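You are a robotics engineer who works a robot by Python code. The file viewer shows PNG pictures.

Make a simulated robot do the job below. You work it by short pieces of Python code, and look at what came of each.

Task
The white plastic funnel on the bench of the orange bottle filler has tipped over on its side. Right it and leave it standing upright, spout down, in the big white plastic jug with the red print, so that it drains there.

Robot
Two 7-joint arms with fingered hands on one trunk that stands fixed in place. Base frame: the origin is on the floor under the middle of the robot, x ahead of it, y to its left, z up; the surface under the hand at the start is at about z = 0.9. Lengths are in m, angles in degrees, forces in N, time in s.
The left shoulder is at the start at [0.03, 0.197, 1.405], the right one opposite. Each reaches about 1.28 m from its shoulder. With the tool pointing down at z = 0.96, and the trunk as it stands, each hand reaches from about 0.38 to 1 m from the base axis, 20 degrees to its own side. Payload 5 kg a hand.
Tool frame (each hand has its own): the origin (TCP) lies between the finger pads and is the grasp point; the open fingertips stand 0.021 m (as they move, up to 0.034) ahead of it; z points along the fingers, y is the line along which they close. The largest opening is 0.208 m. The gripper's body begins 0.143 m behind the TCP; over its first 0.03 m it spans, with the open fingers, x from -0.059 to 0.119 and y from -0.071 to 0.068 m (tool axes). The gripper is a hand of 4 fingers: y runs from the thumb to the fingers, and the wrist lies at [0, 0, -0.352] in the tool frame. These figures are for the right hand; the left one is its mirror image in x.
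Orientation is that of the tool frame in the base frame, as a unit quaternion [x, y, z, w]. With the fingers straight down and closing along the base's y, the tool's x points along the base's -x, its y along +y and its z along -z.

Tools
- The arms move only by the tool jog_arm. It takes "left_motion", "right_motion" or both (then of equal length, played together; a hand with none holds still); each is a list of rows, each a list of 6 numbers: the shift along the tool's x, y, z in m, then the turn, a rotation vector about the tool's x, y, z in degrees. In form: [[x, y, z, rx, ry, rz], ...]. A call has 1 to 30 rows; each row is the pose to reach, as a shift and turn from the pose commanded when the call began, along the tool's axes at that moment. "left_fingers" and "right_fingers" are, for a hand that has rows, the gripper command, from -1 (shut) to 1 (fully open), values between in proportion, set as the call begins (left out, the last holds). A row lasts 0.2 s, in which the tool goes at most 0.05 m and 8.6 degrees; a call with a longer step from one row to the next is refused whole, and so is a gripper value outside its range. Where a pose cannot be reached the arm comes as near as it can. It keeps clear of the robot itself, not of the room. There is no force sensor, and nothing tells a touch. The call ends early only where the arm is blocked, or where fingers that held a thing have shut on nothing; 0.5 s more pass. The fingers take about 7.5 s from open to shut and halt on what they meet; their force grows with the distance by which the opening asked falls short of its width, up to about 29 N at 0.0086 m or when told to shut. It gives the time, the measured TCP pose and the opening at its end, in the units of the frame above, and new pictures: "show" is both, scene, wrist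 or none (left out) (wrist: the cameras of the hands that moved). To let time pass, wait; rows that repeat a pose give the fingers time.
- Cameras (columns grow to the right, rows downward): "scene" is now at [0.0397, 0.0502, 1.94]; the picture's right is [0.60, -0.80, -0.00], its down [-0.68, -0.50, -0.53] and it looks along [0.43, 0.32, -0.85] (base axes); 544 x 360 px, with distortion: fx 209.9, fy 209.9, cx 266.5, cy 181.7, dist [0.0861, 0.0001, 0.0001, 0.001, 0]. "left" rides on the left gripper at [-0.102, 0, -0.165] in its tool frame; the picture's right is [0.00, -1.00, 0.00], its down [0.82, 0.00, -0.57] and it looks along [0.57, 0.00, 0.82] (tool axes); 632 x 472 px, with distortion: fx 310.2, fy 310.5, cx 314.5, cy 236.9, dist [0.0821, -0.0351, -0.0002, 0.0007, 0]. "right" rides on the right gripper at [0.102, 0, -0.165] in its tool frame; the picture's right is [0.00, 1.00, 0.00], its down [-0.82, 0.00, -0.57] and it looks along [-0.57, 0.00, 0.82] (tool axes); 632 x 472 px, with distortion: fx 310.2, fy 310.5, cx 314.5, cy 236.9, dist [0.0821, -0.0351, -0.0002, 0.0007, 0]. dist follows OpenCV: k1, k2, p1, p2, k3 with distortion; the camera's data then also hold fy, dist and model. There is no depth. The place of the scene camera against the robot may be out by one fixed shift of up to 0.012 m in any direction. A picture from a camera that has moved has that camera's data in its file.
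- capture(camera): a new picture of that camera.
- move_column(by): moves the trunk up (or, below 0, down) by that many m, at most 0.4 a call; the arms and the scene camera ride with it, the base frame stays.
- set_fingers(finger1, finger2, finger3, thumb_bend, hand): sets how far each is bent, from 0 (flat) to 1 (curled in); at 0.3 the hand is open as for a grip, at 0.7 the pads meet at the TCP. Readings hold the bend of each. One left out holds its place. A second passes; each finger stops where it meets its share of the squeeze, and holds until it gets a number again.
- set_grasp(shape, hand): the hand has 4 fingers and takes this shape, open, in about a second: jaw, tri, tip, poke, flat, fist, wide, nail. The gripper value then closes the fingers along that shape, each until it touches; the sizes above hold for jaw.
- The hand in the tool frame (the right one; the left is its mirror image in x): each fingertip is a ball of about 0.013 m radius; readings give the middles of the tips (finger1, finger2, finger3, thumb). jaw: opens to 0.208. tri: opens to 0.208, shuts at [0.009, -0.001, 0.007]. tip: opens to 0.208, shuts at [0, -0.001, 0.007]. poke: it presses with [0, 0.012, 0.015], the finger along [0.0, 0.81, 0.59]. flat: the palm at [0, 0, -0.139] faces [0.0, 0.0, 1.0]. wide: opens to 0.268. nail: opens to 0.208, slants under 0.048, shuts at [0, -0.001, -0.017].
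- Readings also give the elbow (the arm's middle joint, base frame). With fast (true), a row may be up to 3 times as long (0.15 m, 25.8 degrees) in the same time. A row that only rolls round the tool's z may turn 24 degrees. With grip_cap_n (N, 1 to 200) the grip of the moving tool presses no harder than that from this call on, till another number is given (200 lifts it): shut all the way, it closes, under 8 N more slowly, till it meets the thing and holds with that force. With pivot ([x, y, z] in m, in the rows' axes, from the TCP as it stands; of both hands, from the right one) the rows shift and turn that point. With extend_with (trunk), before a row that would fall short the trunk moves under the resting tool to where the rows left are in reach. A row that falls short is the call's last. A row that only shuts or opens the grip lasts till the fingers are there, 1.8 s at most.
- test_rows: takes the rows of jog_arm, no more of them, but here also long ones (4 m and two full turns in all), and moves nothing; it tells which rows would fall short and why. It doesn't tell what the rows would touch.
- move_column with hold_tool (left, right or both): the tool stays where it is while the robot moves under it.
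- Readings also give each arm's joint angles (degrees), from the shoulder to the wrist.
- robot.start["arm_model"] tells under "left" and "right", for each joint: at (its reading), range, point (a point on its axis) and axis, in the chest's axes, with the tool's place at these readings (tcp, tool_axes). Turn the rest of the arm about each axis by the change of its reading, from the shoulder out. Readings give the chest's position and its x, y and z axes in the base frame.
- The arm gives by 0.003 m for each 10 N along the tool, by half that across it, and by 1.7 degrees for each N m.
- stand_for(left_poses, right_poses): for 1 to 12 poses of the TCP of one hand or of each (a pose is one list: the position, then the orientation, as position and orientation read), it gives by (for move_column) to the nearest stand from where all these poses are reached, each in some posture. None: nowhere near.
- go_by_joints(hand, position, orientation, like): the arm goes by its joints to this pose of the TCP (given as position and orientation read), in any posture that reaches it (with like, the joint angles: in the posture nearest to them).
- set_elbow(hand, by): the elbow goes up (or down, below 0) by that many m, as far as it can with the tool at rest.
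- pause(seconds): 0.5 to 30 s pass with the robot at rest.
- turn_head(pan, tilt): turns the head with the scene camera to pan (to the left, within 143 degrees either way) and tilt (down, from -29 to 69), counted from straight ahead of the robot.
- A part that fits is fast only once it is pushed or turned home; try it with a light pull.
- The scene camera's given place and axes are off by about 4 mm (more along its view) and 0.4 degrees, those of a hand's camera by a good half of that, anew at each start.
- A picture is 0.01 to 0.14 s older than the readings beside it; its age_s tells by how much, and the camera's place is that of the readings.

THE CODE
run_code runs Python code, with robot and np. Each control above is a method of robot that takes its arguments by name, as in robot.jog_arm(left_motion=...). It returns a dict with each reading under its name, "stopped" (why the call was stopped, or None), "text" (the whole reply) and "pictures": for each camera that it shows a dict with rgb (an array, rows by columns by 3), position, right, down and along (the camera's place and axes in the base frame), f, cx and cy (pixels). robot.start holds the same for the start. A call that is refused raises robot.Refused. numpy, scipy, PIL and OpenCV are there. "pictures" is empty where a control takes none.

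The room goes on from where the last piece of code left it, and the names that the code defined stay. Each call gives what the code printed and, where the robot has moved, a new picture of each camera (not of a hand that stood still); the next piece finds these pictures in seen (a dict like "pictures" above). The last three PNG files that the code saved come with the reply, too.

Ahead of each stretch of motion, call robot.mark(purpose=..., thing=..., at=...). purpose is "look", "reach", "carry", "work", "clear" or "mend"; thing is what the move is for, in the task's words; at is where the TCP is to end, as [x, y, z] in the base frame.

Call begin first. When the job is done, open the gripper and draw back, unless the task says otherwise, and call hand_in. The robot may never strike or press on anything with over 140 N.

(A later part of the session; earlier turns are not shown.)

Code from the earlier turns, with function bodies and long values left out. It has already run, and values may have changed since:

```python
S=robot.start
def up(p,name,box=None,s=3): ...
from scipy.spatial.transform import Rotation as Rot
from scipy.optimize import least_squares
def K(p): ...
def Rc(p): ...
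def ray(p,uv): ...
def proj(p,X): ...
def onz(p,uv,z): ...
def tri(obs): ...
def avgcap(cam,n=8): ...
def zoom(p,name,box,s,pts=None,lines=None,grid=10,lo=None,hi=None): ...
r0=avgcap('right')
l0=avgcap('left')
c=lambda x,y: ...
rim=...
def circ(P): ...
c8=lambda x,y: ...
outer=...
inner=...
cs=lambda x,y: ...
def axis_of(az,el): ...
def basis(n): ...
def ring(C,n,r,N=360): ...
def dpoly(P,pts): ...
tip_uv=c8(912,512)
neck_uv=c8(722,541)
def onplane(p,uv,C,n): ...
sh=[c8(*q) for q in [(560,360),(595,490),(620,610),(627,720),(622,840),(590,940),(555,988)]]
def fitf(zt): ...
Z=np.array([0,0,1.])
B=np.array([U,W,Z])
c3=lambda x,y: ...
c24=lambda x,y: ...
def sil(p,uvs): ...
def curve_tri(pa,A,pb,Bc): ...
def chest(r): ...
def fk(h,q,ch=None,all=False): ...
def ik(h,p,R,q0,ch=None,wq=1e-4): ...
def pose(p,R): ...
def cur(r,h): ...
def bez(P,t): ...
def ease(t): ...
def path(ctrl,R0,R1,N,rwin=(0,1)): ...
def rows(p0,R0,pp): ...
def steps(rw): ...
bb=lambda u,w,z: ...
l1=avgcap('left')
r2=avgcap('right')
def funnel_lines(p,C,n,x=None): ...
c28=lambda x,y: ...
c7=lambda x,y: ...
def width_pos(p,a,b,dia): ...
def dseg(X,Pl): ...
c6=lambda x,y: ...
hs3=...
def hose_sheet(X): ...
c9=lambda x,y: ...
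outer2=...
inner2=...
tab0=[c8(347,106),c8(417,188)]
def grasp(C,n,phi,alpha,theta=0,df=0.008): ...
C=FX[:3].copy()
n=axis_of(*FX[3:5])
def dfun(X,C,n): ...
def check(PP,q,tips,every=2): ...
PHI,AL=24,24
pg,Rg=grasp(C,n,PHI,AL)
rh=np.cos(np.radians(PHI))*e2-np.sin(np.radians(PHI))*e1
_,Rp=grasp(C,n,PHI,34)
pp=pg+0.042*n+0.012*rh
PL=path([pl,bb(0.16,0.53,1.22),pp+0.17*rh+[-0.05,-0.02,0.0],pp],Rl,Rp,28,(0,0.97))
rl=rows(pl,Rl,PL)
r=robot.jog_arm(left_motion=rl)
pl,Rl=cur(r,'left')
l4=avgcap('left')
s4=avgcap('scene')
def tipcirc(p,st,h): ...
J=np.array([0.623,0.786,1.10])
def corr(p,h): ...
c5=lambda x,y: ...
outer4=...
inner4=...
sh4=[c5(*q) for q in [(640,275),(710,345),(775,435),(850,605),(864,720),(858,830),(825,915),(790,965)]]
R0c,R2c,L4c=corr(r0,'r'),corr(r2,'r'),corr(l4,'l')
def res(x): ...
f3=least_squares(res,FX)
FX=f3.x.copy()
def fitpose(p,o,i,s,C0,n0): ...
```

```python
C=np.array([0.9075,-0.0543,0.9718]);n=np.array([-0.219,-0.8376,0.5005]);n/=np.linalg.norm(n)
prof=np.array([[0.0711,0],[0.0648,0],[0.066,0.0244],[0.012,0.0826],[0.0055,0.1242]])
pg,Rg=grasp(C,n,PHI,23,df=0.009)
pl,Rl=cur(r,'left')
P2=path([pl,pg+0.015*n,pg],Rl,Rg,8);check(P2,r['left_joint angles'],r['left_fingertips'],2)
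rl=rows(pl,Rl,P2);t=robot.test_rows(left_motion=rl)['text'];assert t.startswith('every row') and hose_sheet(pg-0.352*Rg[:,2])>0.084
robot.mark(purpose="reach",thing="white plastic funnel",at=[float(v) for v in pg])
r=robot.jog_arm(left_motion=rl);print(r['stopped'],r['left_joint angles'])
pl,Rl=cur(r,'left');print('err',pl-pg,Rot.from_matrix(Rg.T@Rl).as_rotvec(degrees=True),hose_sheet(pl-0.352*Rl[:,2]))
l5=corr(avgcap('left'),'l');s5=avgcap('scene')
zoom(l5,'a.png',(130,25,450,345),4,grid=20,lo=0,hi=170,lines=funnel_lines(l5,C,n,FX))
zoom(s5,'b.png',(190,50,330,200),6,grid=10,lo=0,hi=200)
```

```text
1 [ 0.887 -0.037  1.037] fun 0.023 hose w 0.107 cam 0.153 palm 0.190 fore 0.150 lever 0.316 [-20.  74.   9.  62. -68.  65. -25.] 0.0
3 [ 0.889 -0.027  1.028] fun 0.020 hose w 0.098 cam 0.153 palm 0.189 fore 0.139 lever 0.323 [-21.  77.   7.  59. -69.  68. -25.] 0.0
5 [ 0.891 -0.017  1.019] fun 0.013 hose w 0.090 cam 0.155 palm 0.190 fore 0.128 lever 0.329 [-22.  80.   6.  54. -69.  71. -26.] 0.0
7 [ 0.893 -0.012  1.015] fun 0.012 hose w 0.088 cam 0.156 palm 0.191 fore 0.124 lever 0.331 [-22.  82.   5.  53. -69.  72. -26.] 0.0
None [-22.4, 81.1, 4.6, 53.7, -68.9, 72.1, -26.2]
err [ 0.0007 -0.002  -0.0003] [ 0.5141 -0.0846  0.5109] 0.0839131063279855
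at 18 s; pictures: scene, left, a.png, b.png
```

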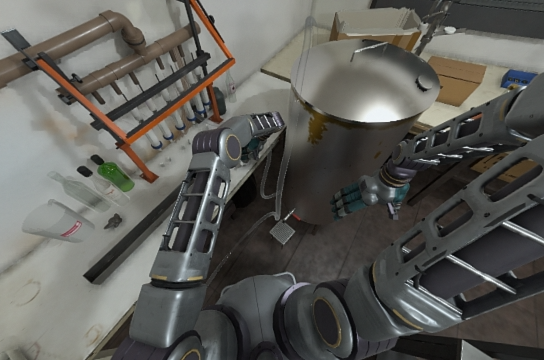

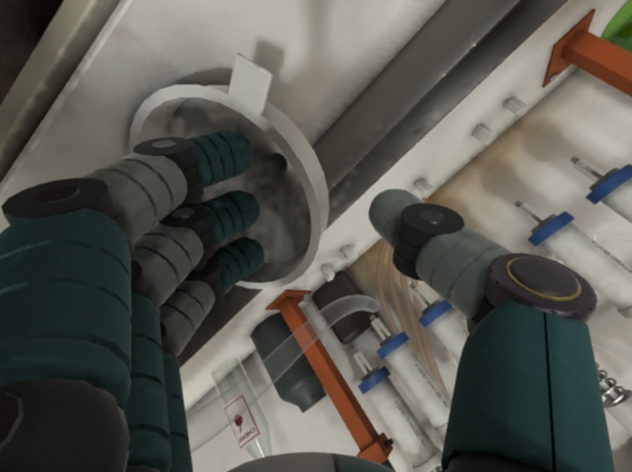

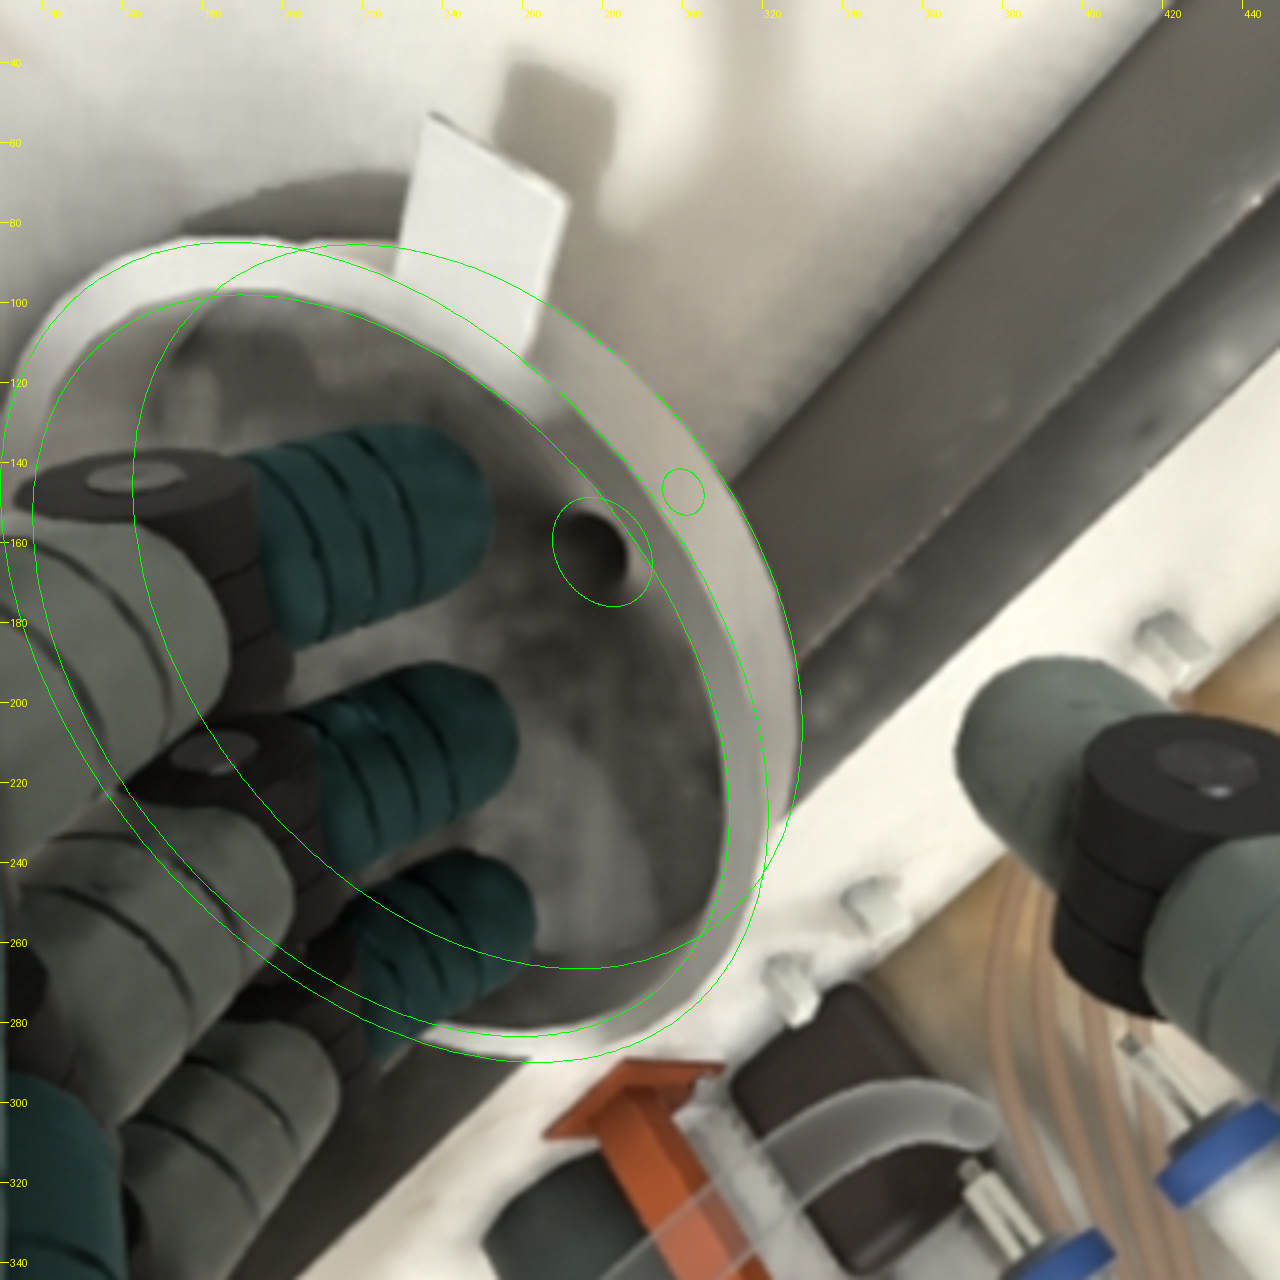

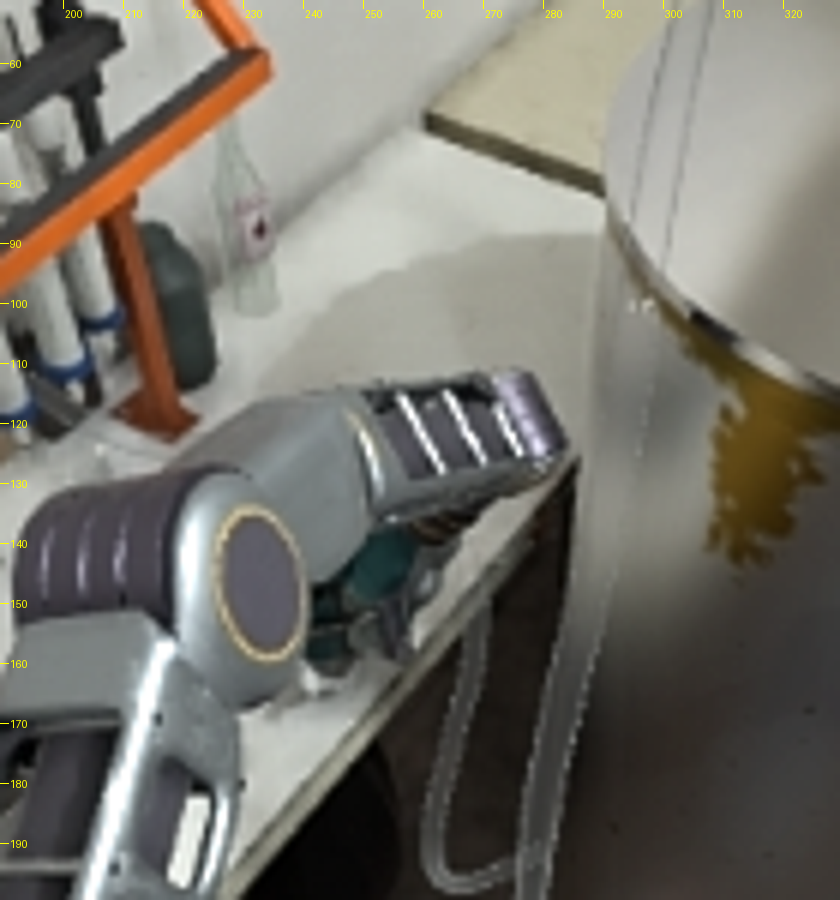

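```python
def tips_in_funnel(st,C,n):
    P,R=cur(st,'left')
    for t in st['left_fingertips']:
        v=P+R@np.array(t)-C;d=-v@n;print('r %.4f depth %.4f'%(np.linalg.norm(v+d*n),d))
tips_in_funnel(r,C,n)
d=Rl.T@(pg-pl)
r=robot.jog_arm(left_motion=[[float(v) for v in d]+[0,0,0]]*8,left_fingers=-1,grip_cap_n=12);print(r['text'])
tips_in_funnel(r,C,n)
l6=corr(avgcap('left',4),'l')
zoom(l6,'a.png',(110,25,430,345),4,grid=20,lo=0,hi=170,lines=funnel_lines(l6,C,n,FX))
```

```text
r 0.0389 depth -0.0007
r 0.0134 depth -0.0017
r 0.0391 depth -0.0014
r 0.1037 depth 0.0344
t: 20.4
left_position: [0.8931, -0.0116, 1.0145]
left_orientation: [0.939, 0.034, 0.175, -0.293]
left_finger_gap: 0.0161
left_shape: jaw
left_bend: [0.67, 0.68, 0.67, 0.66]
left_fingertips: [[-0.0368, 0.019, 0.0092], [-0.0001, 0.0176, 0.009], [0.0367, 0.0199, 0.0091], [-0.0002, -0.0262, 0.0062]]
left_joint angles: [-22.3, 80.8, 4.5, 54.2, -68.9, 71.9, -26.0]
left_elbow: [0.4673, 0.0345, 1.5017]
right_position: [0.3582, -0.5019, 1.1187]
right_orientation: [0.107, 0.994, 0.006, -0.001]
right_finger_gap: 0.2058
right_shape: jaw
right_bend: [0.3, 0.3, 0.3, 0.31]
right_fingertips: [[0.0365, 0.1167, 0.0077], [0.0006, 0.1157, 0.0084], [-0.0366, 0.116, 0.0092], [-0.0007, -0.1187, 0.006]]
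right_joint angles: [-0.4, 7.8, -42.1, 132.6, -18.9, 29.9, -103.3]
right_elbow: [0.1277, -0.3822, 1.8397]
left joints allow a turn about the tool's z of: [140.0, -210.0]
trunk travel left (down, up): [-0.258, 0.232]
chest position: [0.0048, -0.0019, 1.4059]
chest axes: [[1.0, 0.0, -0.0037], [0.0, 1.0, 0.0023], [0.0037, -0.0023, 1.0]]
head pan, tilt: [-12.0, 57.0]
r 0.0545 depth 0.0125
r 0.0413 depth 0.0128
r 0.0535 depth 0.0119
r 0.0828 depth 0.0271
at 20 s; pictures: scene, left, a.png
```

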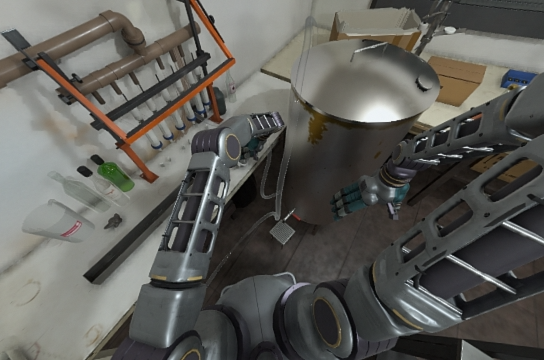

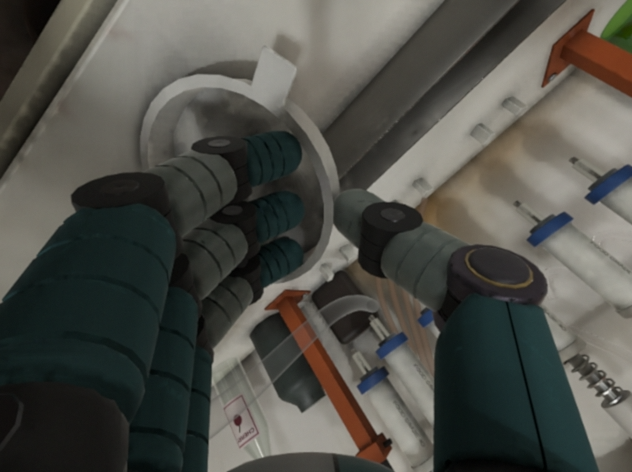

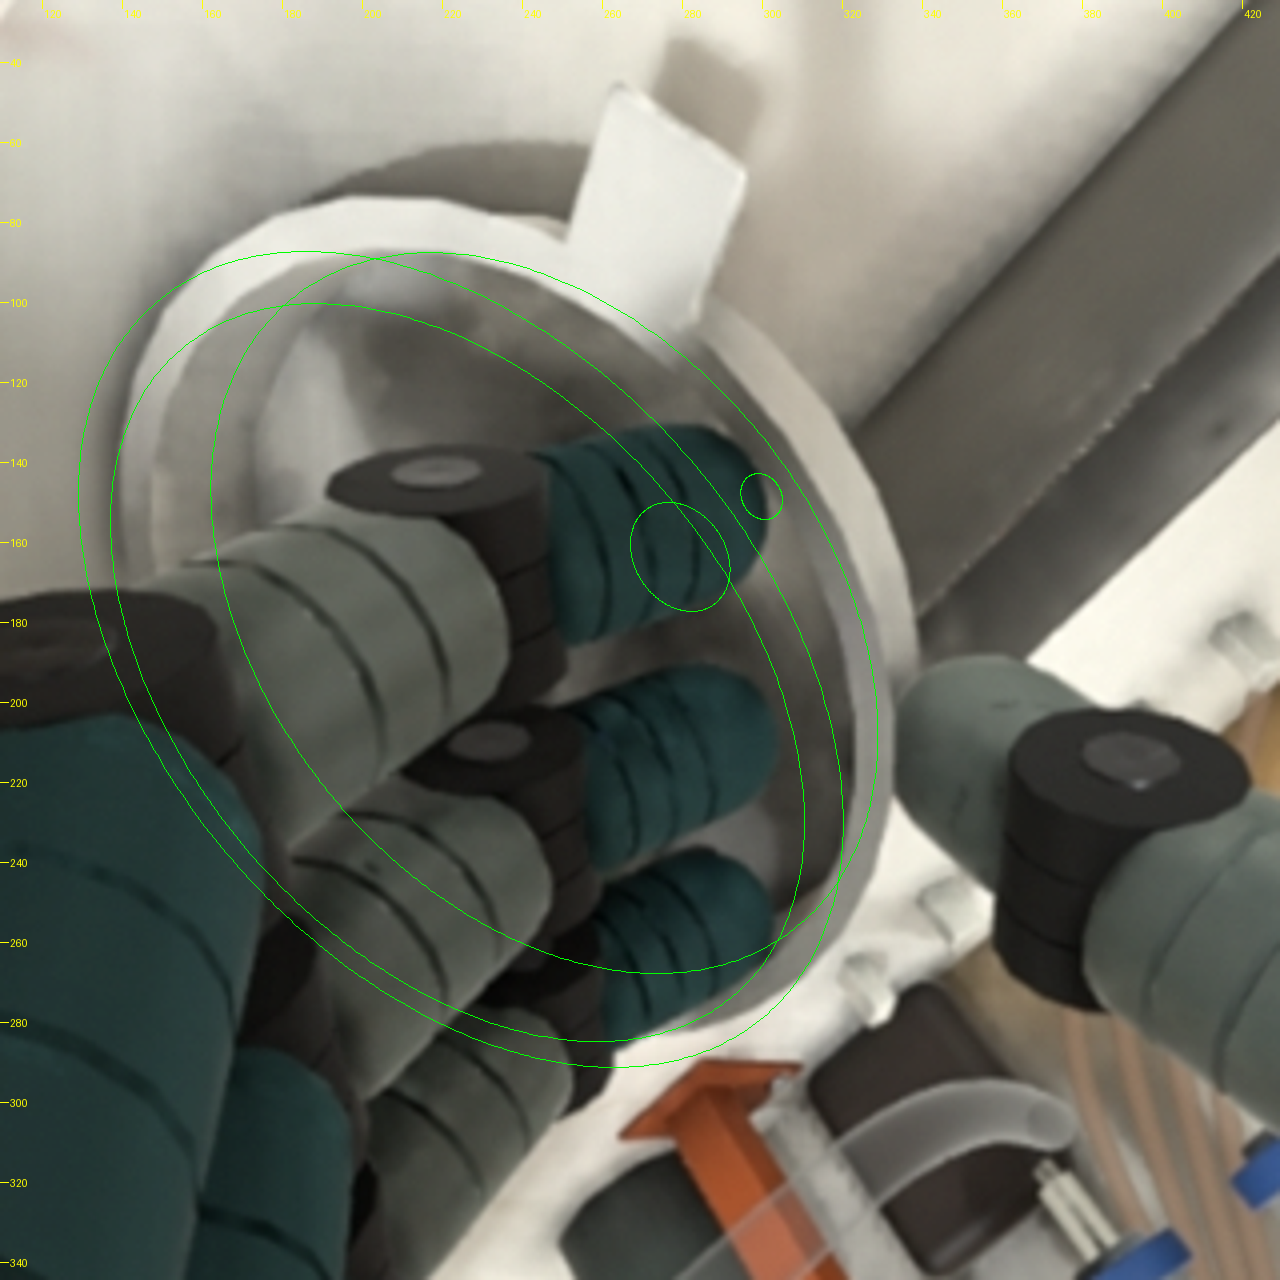

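```python
c4=lambda x,y:(110+x/4-.5,25+y/4-.5)
o6=[c4(*q) for q in [(122,540),(122,450),(136,378),(165,310),(205,260),(255,222),(340,197),(420,197),(490,212),(690,327),(880,650),(893,740),(892,810),(872,880),(832,950),(770,1005),(700,1030)]]
i6=[c4(*q) for q in [(155,550),(155,450),(180,360),(230,295),(300,258),(380,247),(470,256),(560,290),(670,365),(760,465),(820,570),(848,670),(857,760),(845,850),(800,935)]]
s6=[c4(*q) for q in [(555,216),(720,298),(780,348),(830,405),(880,495),(910,580),(919,650)]]
C6,n6,e=fitpose(l6,o6,i6,s6,C,n);print(C6,n6,e,np.degrees(np.arccos(n6@n)),'tip',C6-0.1242*n6,'low',ring(C6-n6*FX[9],n6,FX[10])[:,2].min())
tips_in_funnel(r,C6,n6)
pl,Rl=cur(r,'left');print(Rl.T@(C6-pl),Rl.T@n6)
l7=corr(avgcap('left',4),'l')
zoom(l7,'a.png',(110,25,430,345),4,grid=20,lo=0,hi=170,lines=funnel_lines(l7,C6,n6,FX))
```

```text
[ 0.9017 -0.0463  0.9708] [-0.2702 -0.8216  0.502 ] 0.6039817780951796 3.076168371180616 tip [0.9352 0.0558 0.9085] low 0.9003643106216186
r 0.0468 depth 0.0042
r 0.0367 depth 0.0062
r 0.0543 depth 0.0072
r 0.0783 depth 0.0195
[-0.0059  0.0536  0.0166] [-0.0461  0.3631 -0.9306]
at 20 s; pictures: a.png
```

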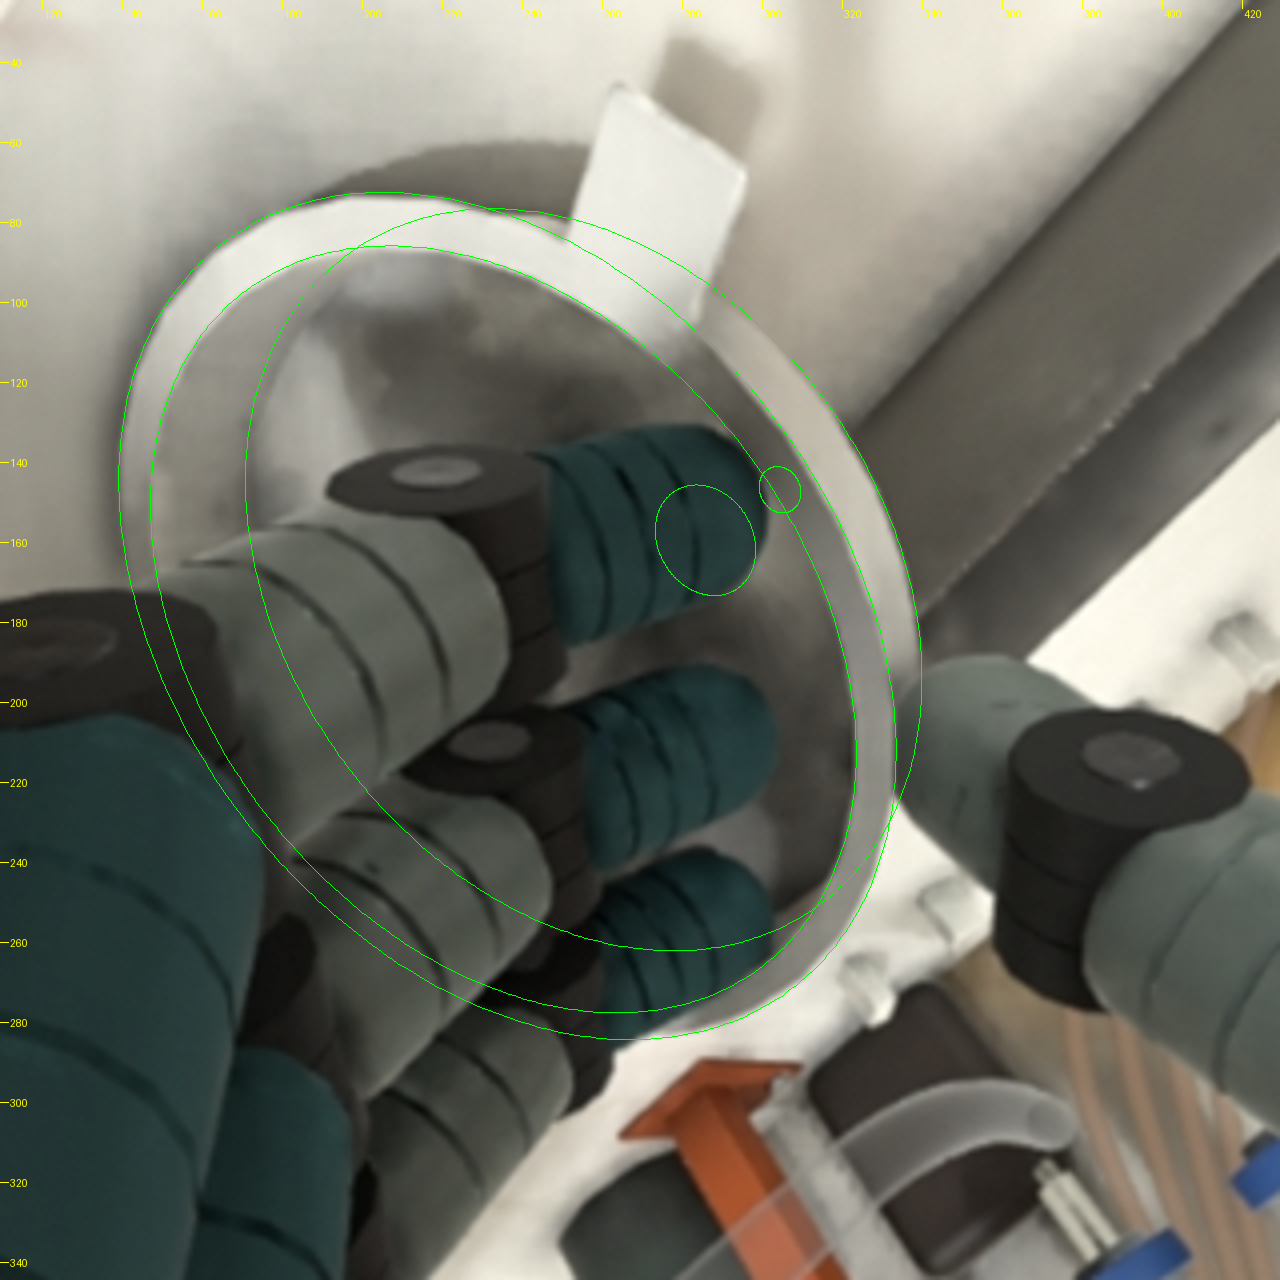

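```python
r=robot.pause(seconds=0.8);print(r['t'],r['left_finger_gap'],r['left_bend'],r['left_fingertips'],r['left_position'])
l7=corr(avgcap('left',4),'l')
zoom(l7,'a.png',(110,25,430,345),4,grid=20,lo=0,hi=170,lines=funnel_lines(l7,C6,n6,FX)[:1])
```

```text
21.2 0.0126 [0.67, 0.71, 0.69, 0.66] [[-0.0368, 0.0197, 0.0079], [-0.0004, 0.0097, 0.0073], [0.0371, 0.0151, 0.0091], [0.0005, -0.0253, 0.0062]] [0.8931, -0.0116, 1.0145]
at 21 s; pictures: scene, left, a.png
```

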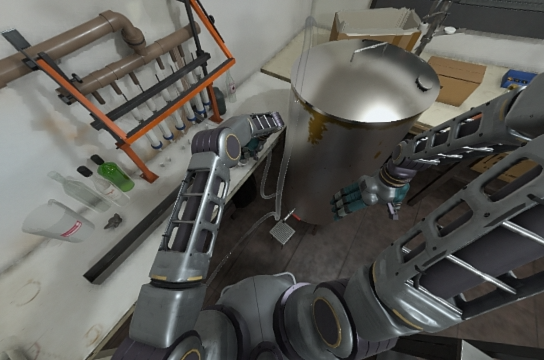

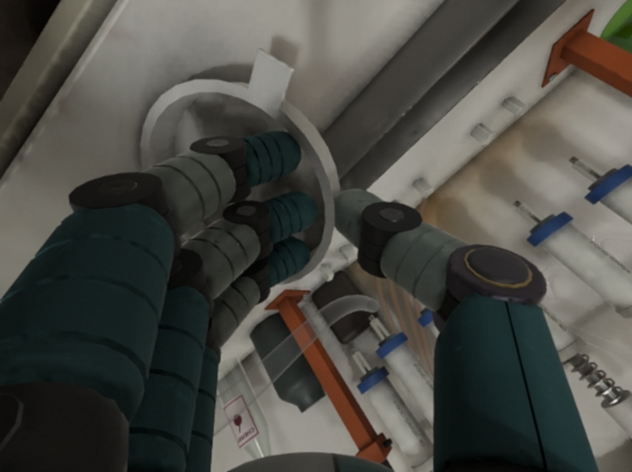

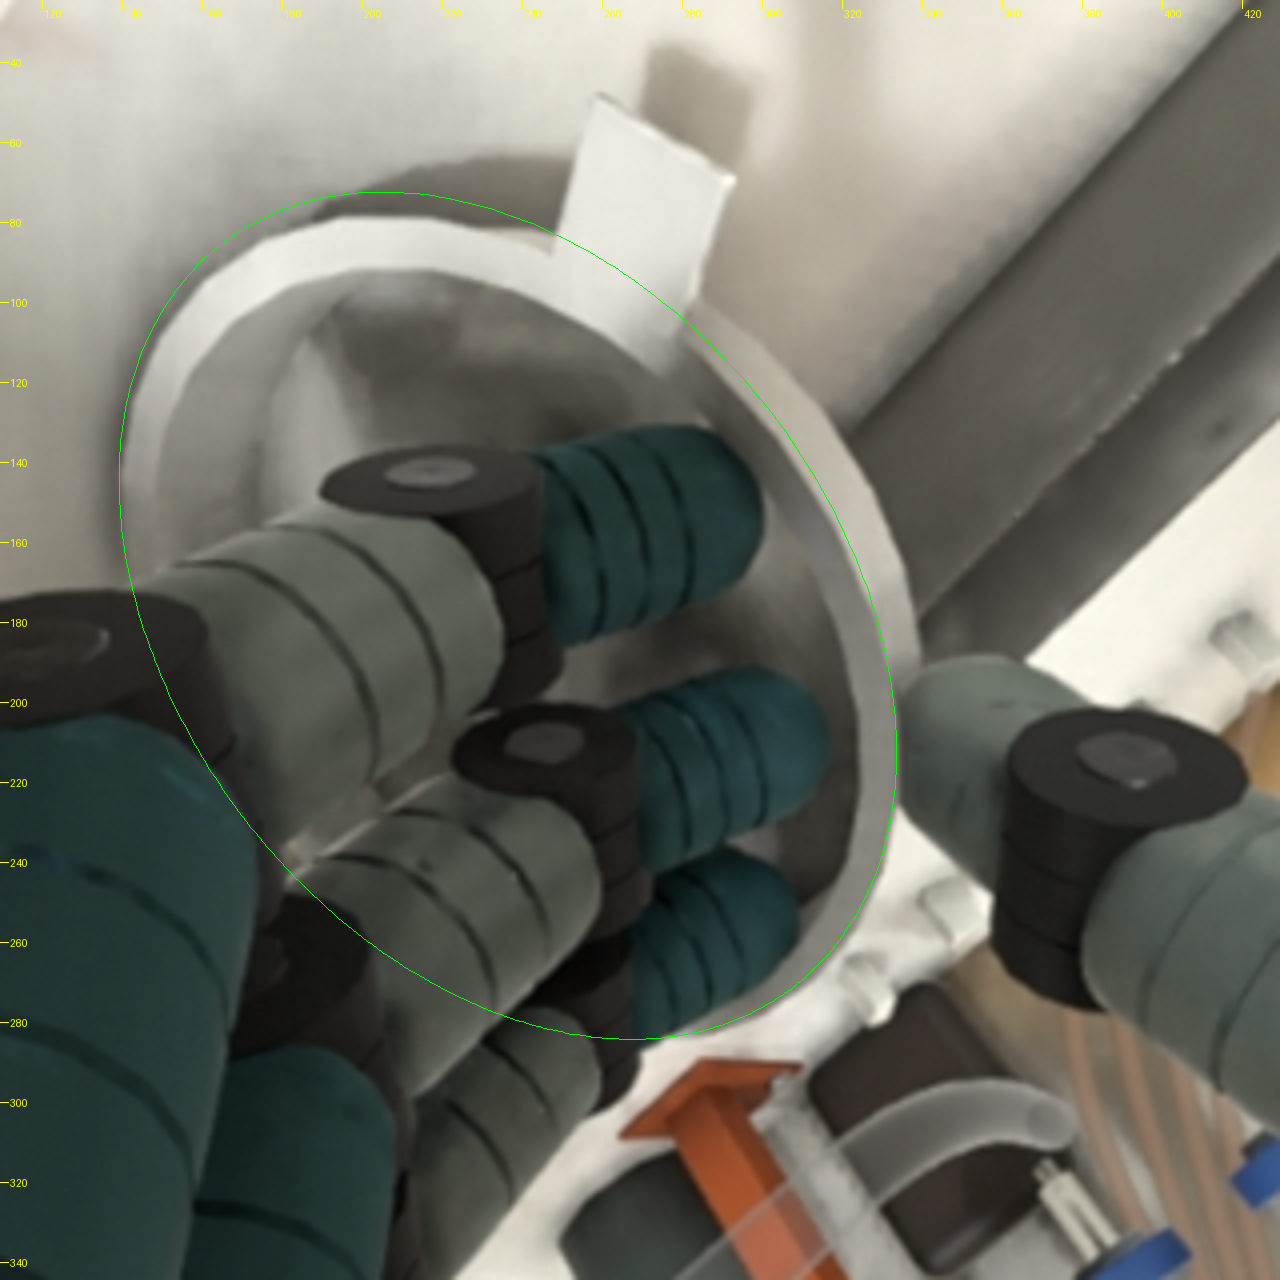

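```python
o7=[c4(*q) for q in [(124,540),(126,460),(140,395),(168,330),(208,278),(265,238),(345,216),(420,215),(495,229),(685,335),(882,650),(898,740),(896,810),(877,880),(835,952),(770,1010),(700,1033)]]
i7=[c4(*q) for q in [(158,550),(160,460),(186,380),(232,315),(300,278),(385,265),(470,274),(560,303),(665,375),(760,470),(820,570),(850,670),(862,760),(850,850),(808,930)]]
s7=[c4(*q) for q in [(550,231),(705,301),(780,358),(830,415),(880,505),(908,580),(919,650)]]
C7,n7,e=fitpose(l7,o7,i7,s7,C6,n6);print(C7,n7,e,'tip',C7-0.1242*n7,'low',ring(C7-n7*FX[9],n7,FX[10])[:,2].min())
tips_in_funnel(r,C7,n7)
pl,Rl=cur(r,'left');print(Rl.T@(C7-pl),Rl.T@n7)
# jug from the two left views
L0c,L1c=corr(l0,'l'),corr(l1,'l')
cj=lambda x,y:(x/6-.5,20+y/6-.5)
rim1=[cj(*q) for q in [(5,650),(70,712),(140,790),(195,870),(228,935),(240,975)]]
bot1=[cj(*q) for q in [(430,93),(520,120),(610,177),(720,285),(780,395),(797,480),(775,545)]]
def resj(x): return np.r_[dpoly(proj(L0c,ring(x[:3],Z,x[3])),rim),dpoly(proj(L1c,ring(x[:3],Z,x[3])),rim1)]
fj=least_squares(resj,[0.623,0.786,1.1,0.065]);print('rim',fj.x,fj.fun.std())
botout=[c(*q) for q in [(870,475),(903,410),(910,340),(885,230),(825,152),(745,106)]]
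fb=least_squares(lambda x:np.r_[dpoly(proj(L0c,ring(x[:3],Z,x[3])),botout),dpoly(proj(L1c,ring(x[:3],Z,x[3])),bot1),100*(x[2]-0.901)],[0.623,0.786,0.9,0.053]);print('bot',fb.x,fb.fun.std())
cq=lambda x,y:(x/9-.5,150+y/9-.5)
print('scene rim',circ(onz(s4,[cq(*q) for q in [(588,540),(560,610),(490,675),(410,715),(240,610),(310,525),(410,478),(540,475)]],1.096)))
print('spout',onz(s4,cq(197,722),1.096),'handle',onz(s4,cq(462,445),1.08),onz(L0c,(15,10),1.085))
for nm,b_,t_ in [('b1',(930,510),(470,215)),('b2',(1110,460),(740,170)),('b3',(1150,335),(855,70))]:
    Pb=onz(s4,cq(*b_),0.9);d=ray(s4,cq(*t_));h=np.linalg.norm((Pb-s4['position'])[:2]);print(nm,Pb,B@Pb,s4['position']+d*h/np.hypot(*d[:2]))
print('wall',B@onz(s4,cq(380,840),0.9),B@onz(s4,cq(740,555),0.9),B@onz(L0c,(85,6),0.9))
```

```text
[ 0.9042 -0.0455  0.9709] [-0.2712 -0.8117  0.5173] 0.5541088216683945 tip [0.9379 0.0554 0.9066] low 0.9006117801950826
r 0.0484 depth 0.0009
r 0.0447 depth 0.0053
r 0.0560 depth 0.0067
r 0.0779 depth 0.0165
[-0.0034  0.0533  0.0179] [-0.0409  0.3469 -0.937 ]
rim [0.6211 0.787  1.0988 0.0653] 0.44515272191225075
bot [0.6231 0.7883 0.902  0.0546] 0.9312996218097108
scene rim (array([0.6145, 0.7792]), np.float64(0.06507372388923978), np.float64(0.001855189370152385))
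spout [0.5684 0.837  1.096 ] handle [0.7046 0.7972 1.08  ] [0.6854 0.8017 1.085 ]
b1 [0.7401 0.7165 0.9   ] [0.0257 1.0298 0.9   ] [0.7403 0.7164 1.1989]
b2 [0.7532 0.6253 0.9   ] [0.0989 0.9739 0.9   ] [0.754  0.6245 1.1898]
b3 [0.8408 0.6154 0.9   ] [0.1684 1.0282 0.9   ] [0.841  0.6151 1.1572]
wall [-0.226   1.0833  0.9   ] [-0.0444  1.0898  0.9   ] [-0.1171  1.1014  0.9   ]
at 21 s; pictures: none, as the robot has not moved
```

```python
l7=corr(avgcap('left',12),'l')
def tipcirc(p,st,h):
    P,R=cur(st,h);out=[]
    for t,ra in zip(st[h+'_fingertips'],(.0122,.0122,.0122,.0145)):
        X=P+R@np.array(t);d=X-p['position'];d/=np.linalg.norm(d);out.append(proj(p,ring(X,d,ra,60)))
    return out
zoom(l7,'a.png',(235,100,375,300),6.5,grid=10,lo=0,hi=130)
zoom(l7,'b.png',(235,100,375,300),6.5,grid=10,lo=0,hi=130,lines=tipcirc(l7,r,'left')+funnel_lines(l7,C7,n7,FX)[:3])
for s in (0.96,0.98,1,1.02,1.04):
    Cs=l7['position']+s*(C7-l7['position']);out=[]
    pr_=s*np.array([[0.0668,0.0244],[0.0668,0.002],[0.0711,0.002],[0.0711,0],[0.0648,0],[0.0648,0.0244],[0.012,0.08]])
    for t,ra in zip(r['left_fingertips'],(.0122,.0122,.0122,.0145)):
        v=pl+Rl@np.array(t)-Cs;d=-v@n7;rr_=np.linalg.norm(v+d*n7);out.append('d %.4f gap %.4f'%(d,abs(dpoly(pr_,[(rr_,d)])[0])-ra))
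    print(s,out)
```

```text
0.96 ['d 0.0072 gap 0.0074', 'd 0.0116 gap 0.0095', 'd 0.0130 gap -0.0057', 'd 0.0228 gap -0.0051']
0.98 ['d 0.0041 gap 0.0058', 'd 0.0085 gap 0.0088', 'd 0.0098 gap -0.0045', 'd 0.0196 gap -0.0043']
1 ['d 0.0009 gap 0.0042', 'd 0.0053 gap 0.0079', 'd 0.0067 gap -0.0034', 'd 0.0165 gap -0.0034']
1.02 ['d -0.0022 gap 0.0027', 'd 0.0022 gap 0.0070', 'd 0.0035 gap -0.0024', 'd 0.0133 gap -0.0025']
1.04 ['d -0.0054 gap 0.0019', 'd -0.0010 gap 0.0060', 'd 0.0004 gap -0.0016', 'd 0.0102 gap -0.0028']
at 21 s; pictures: a.png, b.png
```

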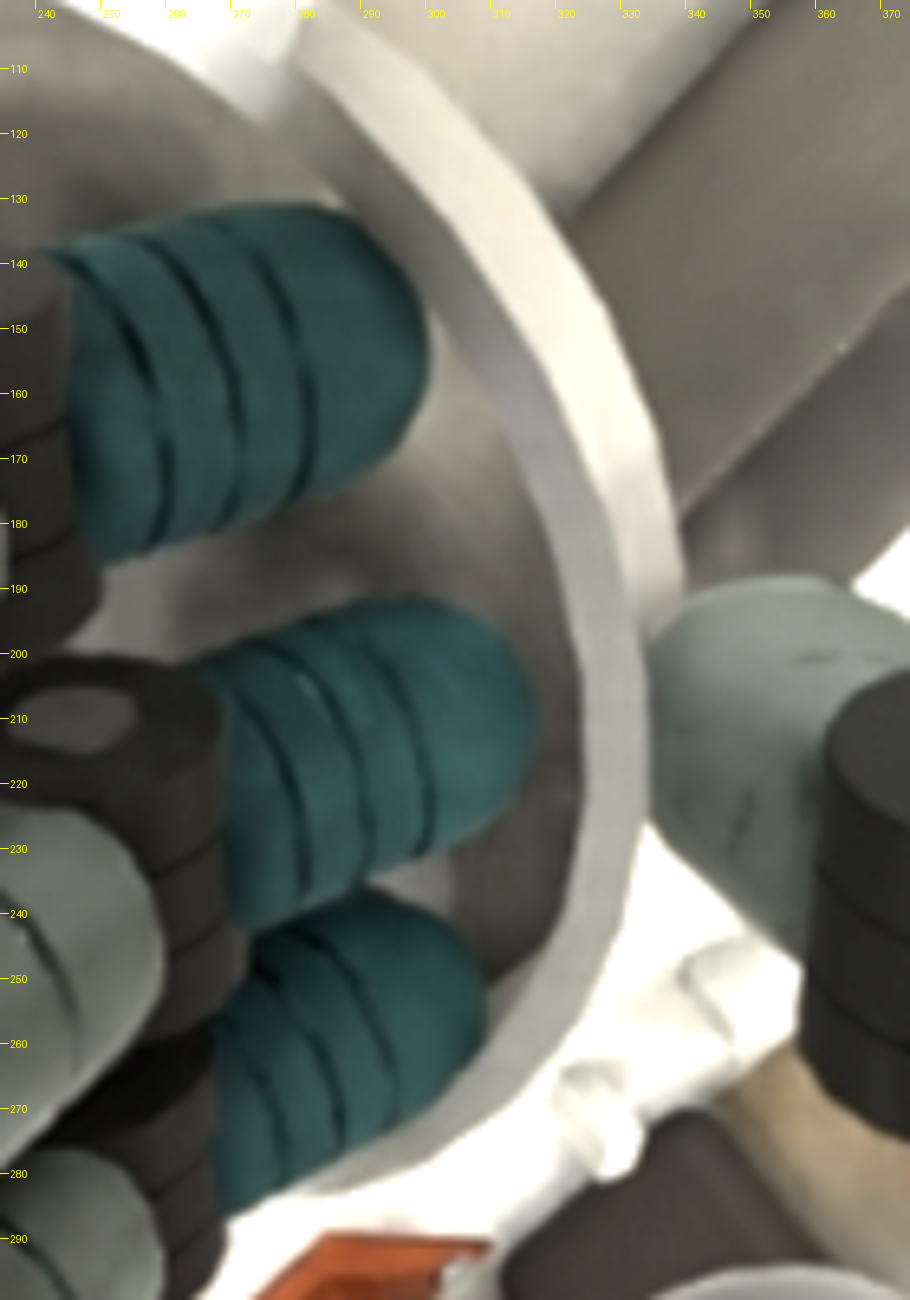

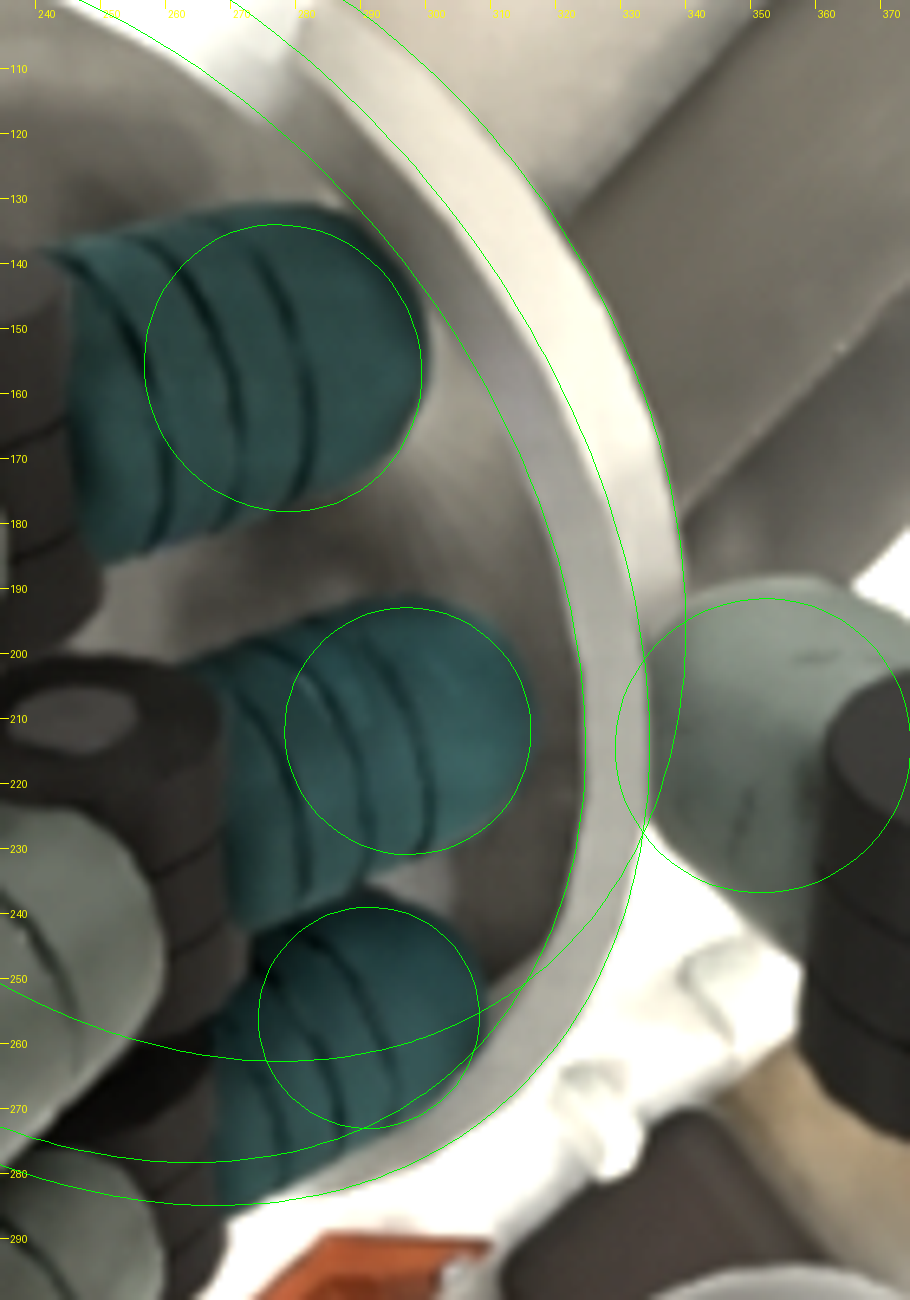

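```python
pl,Rl=cur(r,'left');Ct,nt=Rl.T@(C7-pl),Rl.T@n7
ax=np.cross(n7,Z);ax/=np.linalg.norm(ax)
R8=Rot.from_rotvec(ax*np.radians(12)).as_matrix()@Rl;p8=pl+[-0.018,0.012,0.055]
P3=path([pl,pl+[-0.004,0.004,0.03],p8],Rl,R8,10,(0.1,1))
for p,R in P3:
    Cc,nn=p+R@Ct,R@nt;print('tip',B@(Cc-0.126*nn),'low %.3f'%ring(Cc-nn*FX[9],nn,FX[10])[:,2].min(),'hose %.3f'%hose_sheet(p-0.352*R[:,2]))
rl=rows(pl,Rl,P3);assert robot.test_rows(left_motion=rl)['text'].startswith('every row')
assert min(hose_sheet(p-0.352*R[:,2]) for p,R in P3)>0.083
robot.mark(purpose="carry",thing="white plastic funnel",at=[0.58,0.75,1.125])
r=robot.jog_arm(left_motion=rl);print(r['stopped'],r['t'],r['left_finger_gap'],r['left_bend'],r['left_fingertips'],r['left_position'])
l8=avgcap('left',8)
zoom(l8,'a.png',(110,25,430,345),4,grid=20,lo=0,hi=170,lines=funnel_lines(l7,C7,n7,FX)[:1])
```

```text
tip [0.6292 0.6983 0.9073] low 0.902 hose 0.087
tip [0.6286 0.6975 0.9112] low 0.907 hose 0.089
tip [0.6279 0.6955 0.9161] low 0.914 hose 0.095
tip [0.627  0.6924 0.9218] low 0.923 hose 0.103
tip [0.6257 0.6885 0.9277] low 0.933 hose 0.113
tip [0.6241 0.6842 0.9335] low 0.943 hose 0.124
tip [0.6223 0.6798 0.9386] low 0.952 hose 0.135
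tip [0.6207 0.676  0.9428] low 0.960 hose 0.144
tip [0.6194 0.6733 0.9456] low 0.965 hose 0.150
tip [0.6189 0.6723 0.9466] low 0.967 hose 0.152
None 23.6 0.0123 [0.68, 0.72, 0.69, 0.66] [[-0.0372, 0.0194, 0.0074], [-0.0006, 0.0067, 0.0059], [0.0371, 0.0151, 0.0091], [-0.0004, -0.0251, 0.0056]] [0.8733, 0.0017, 1.0704]
at 24 s; pictures: scene, left, a.png
```

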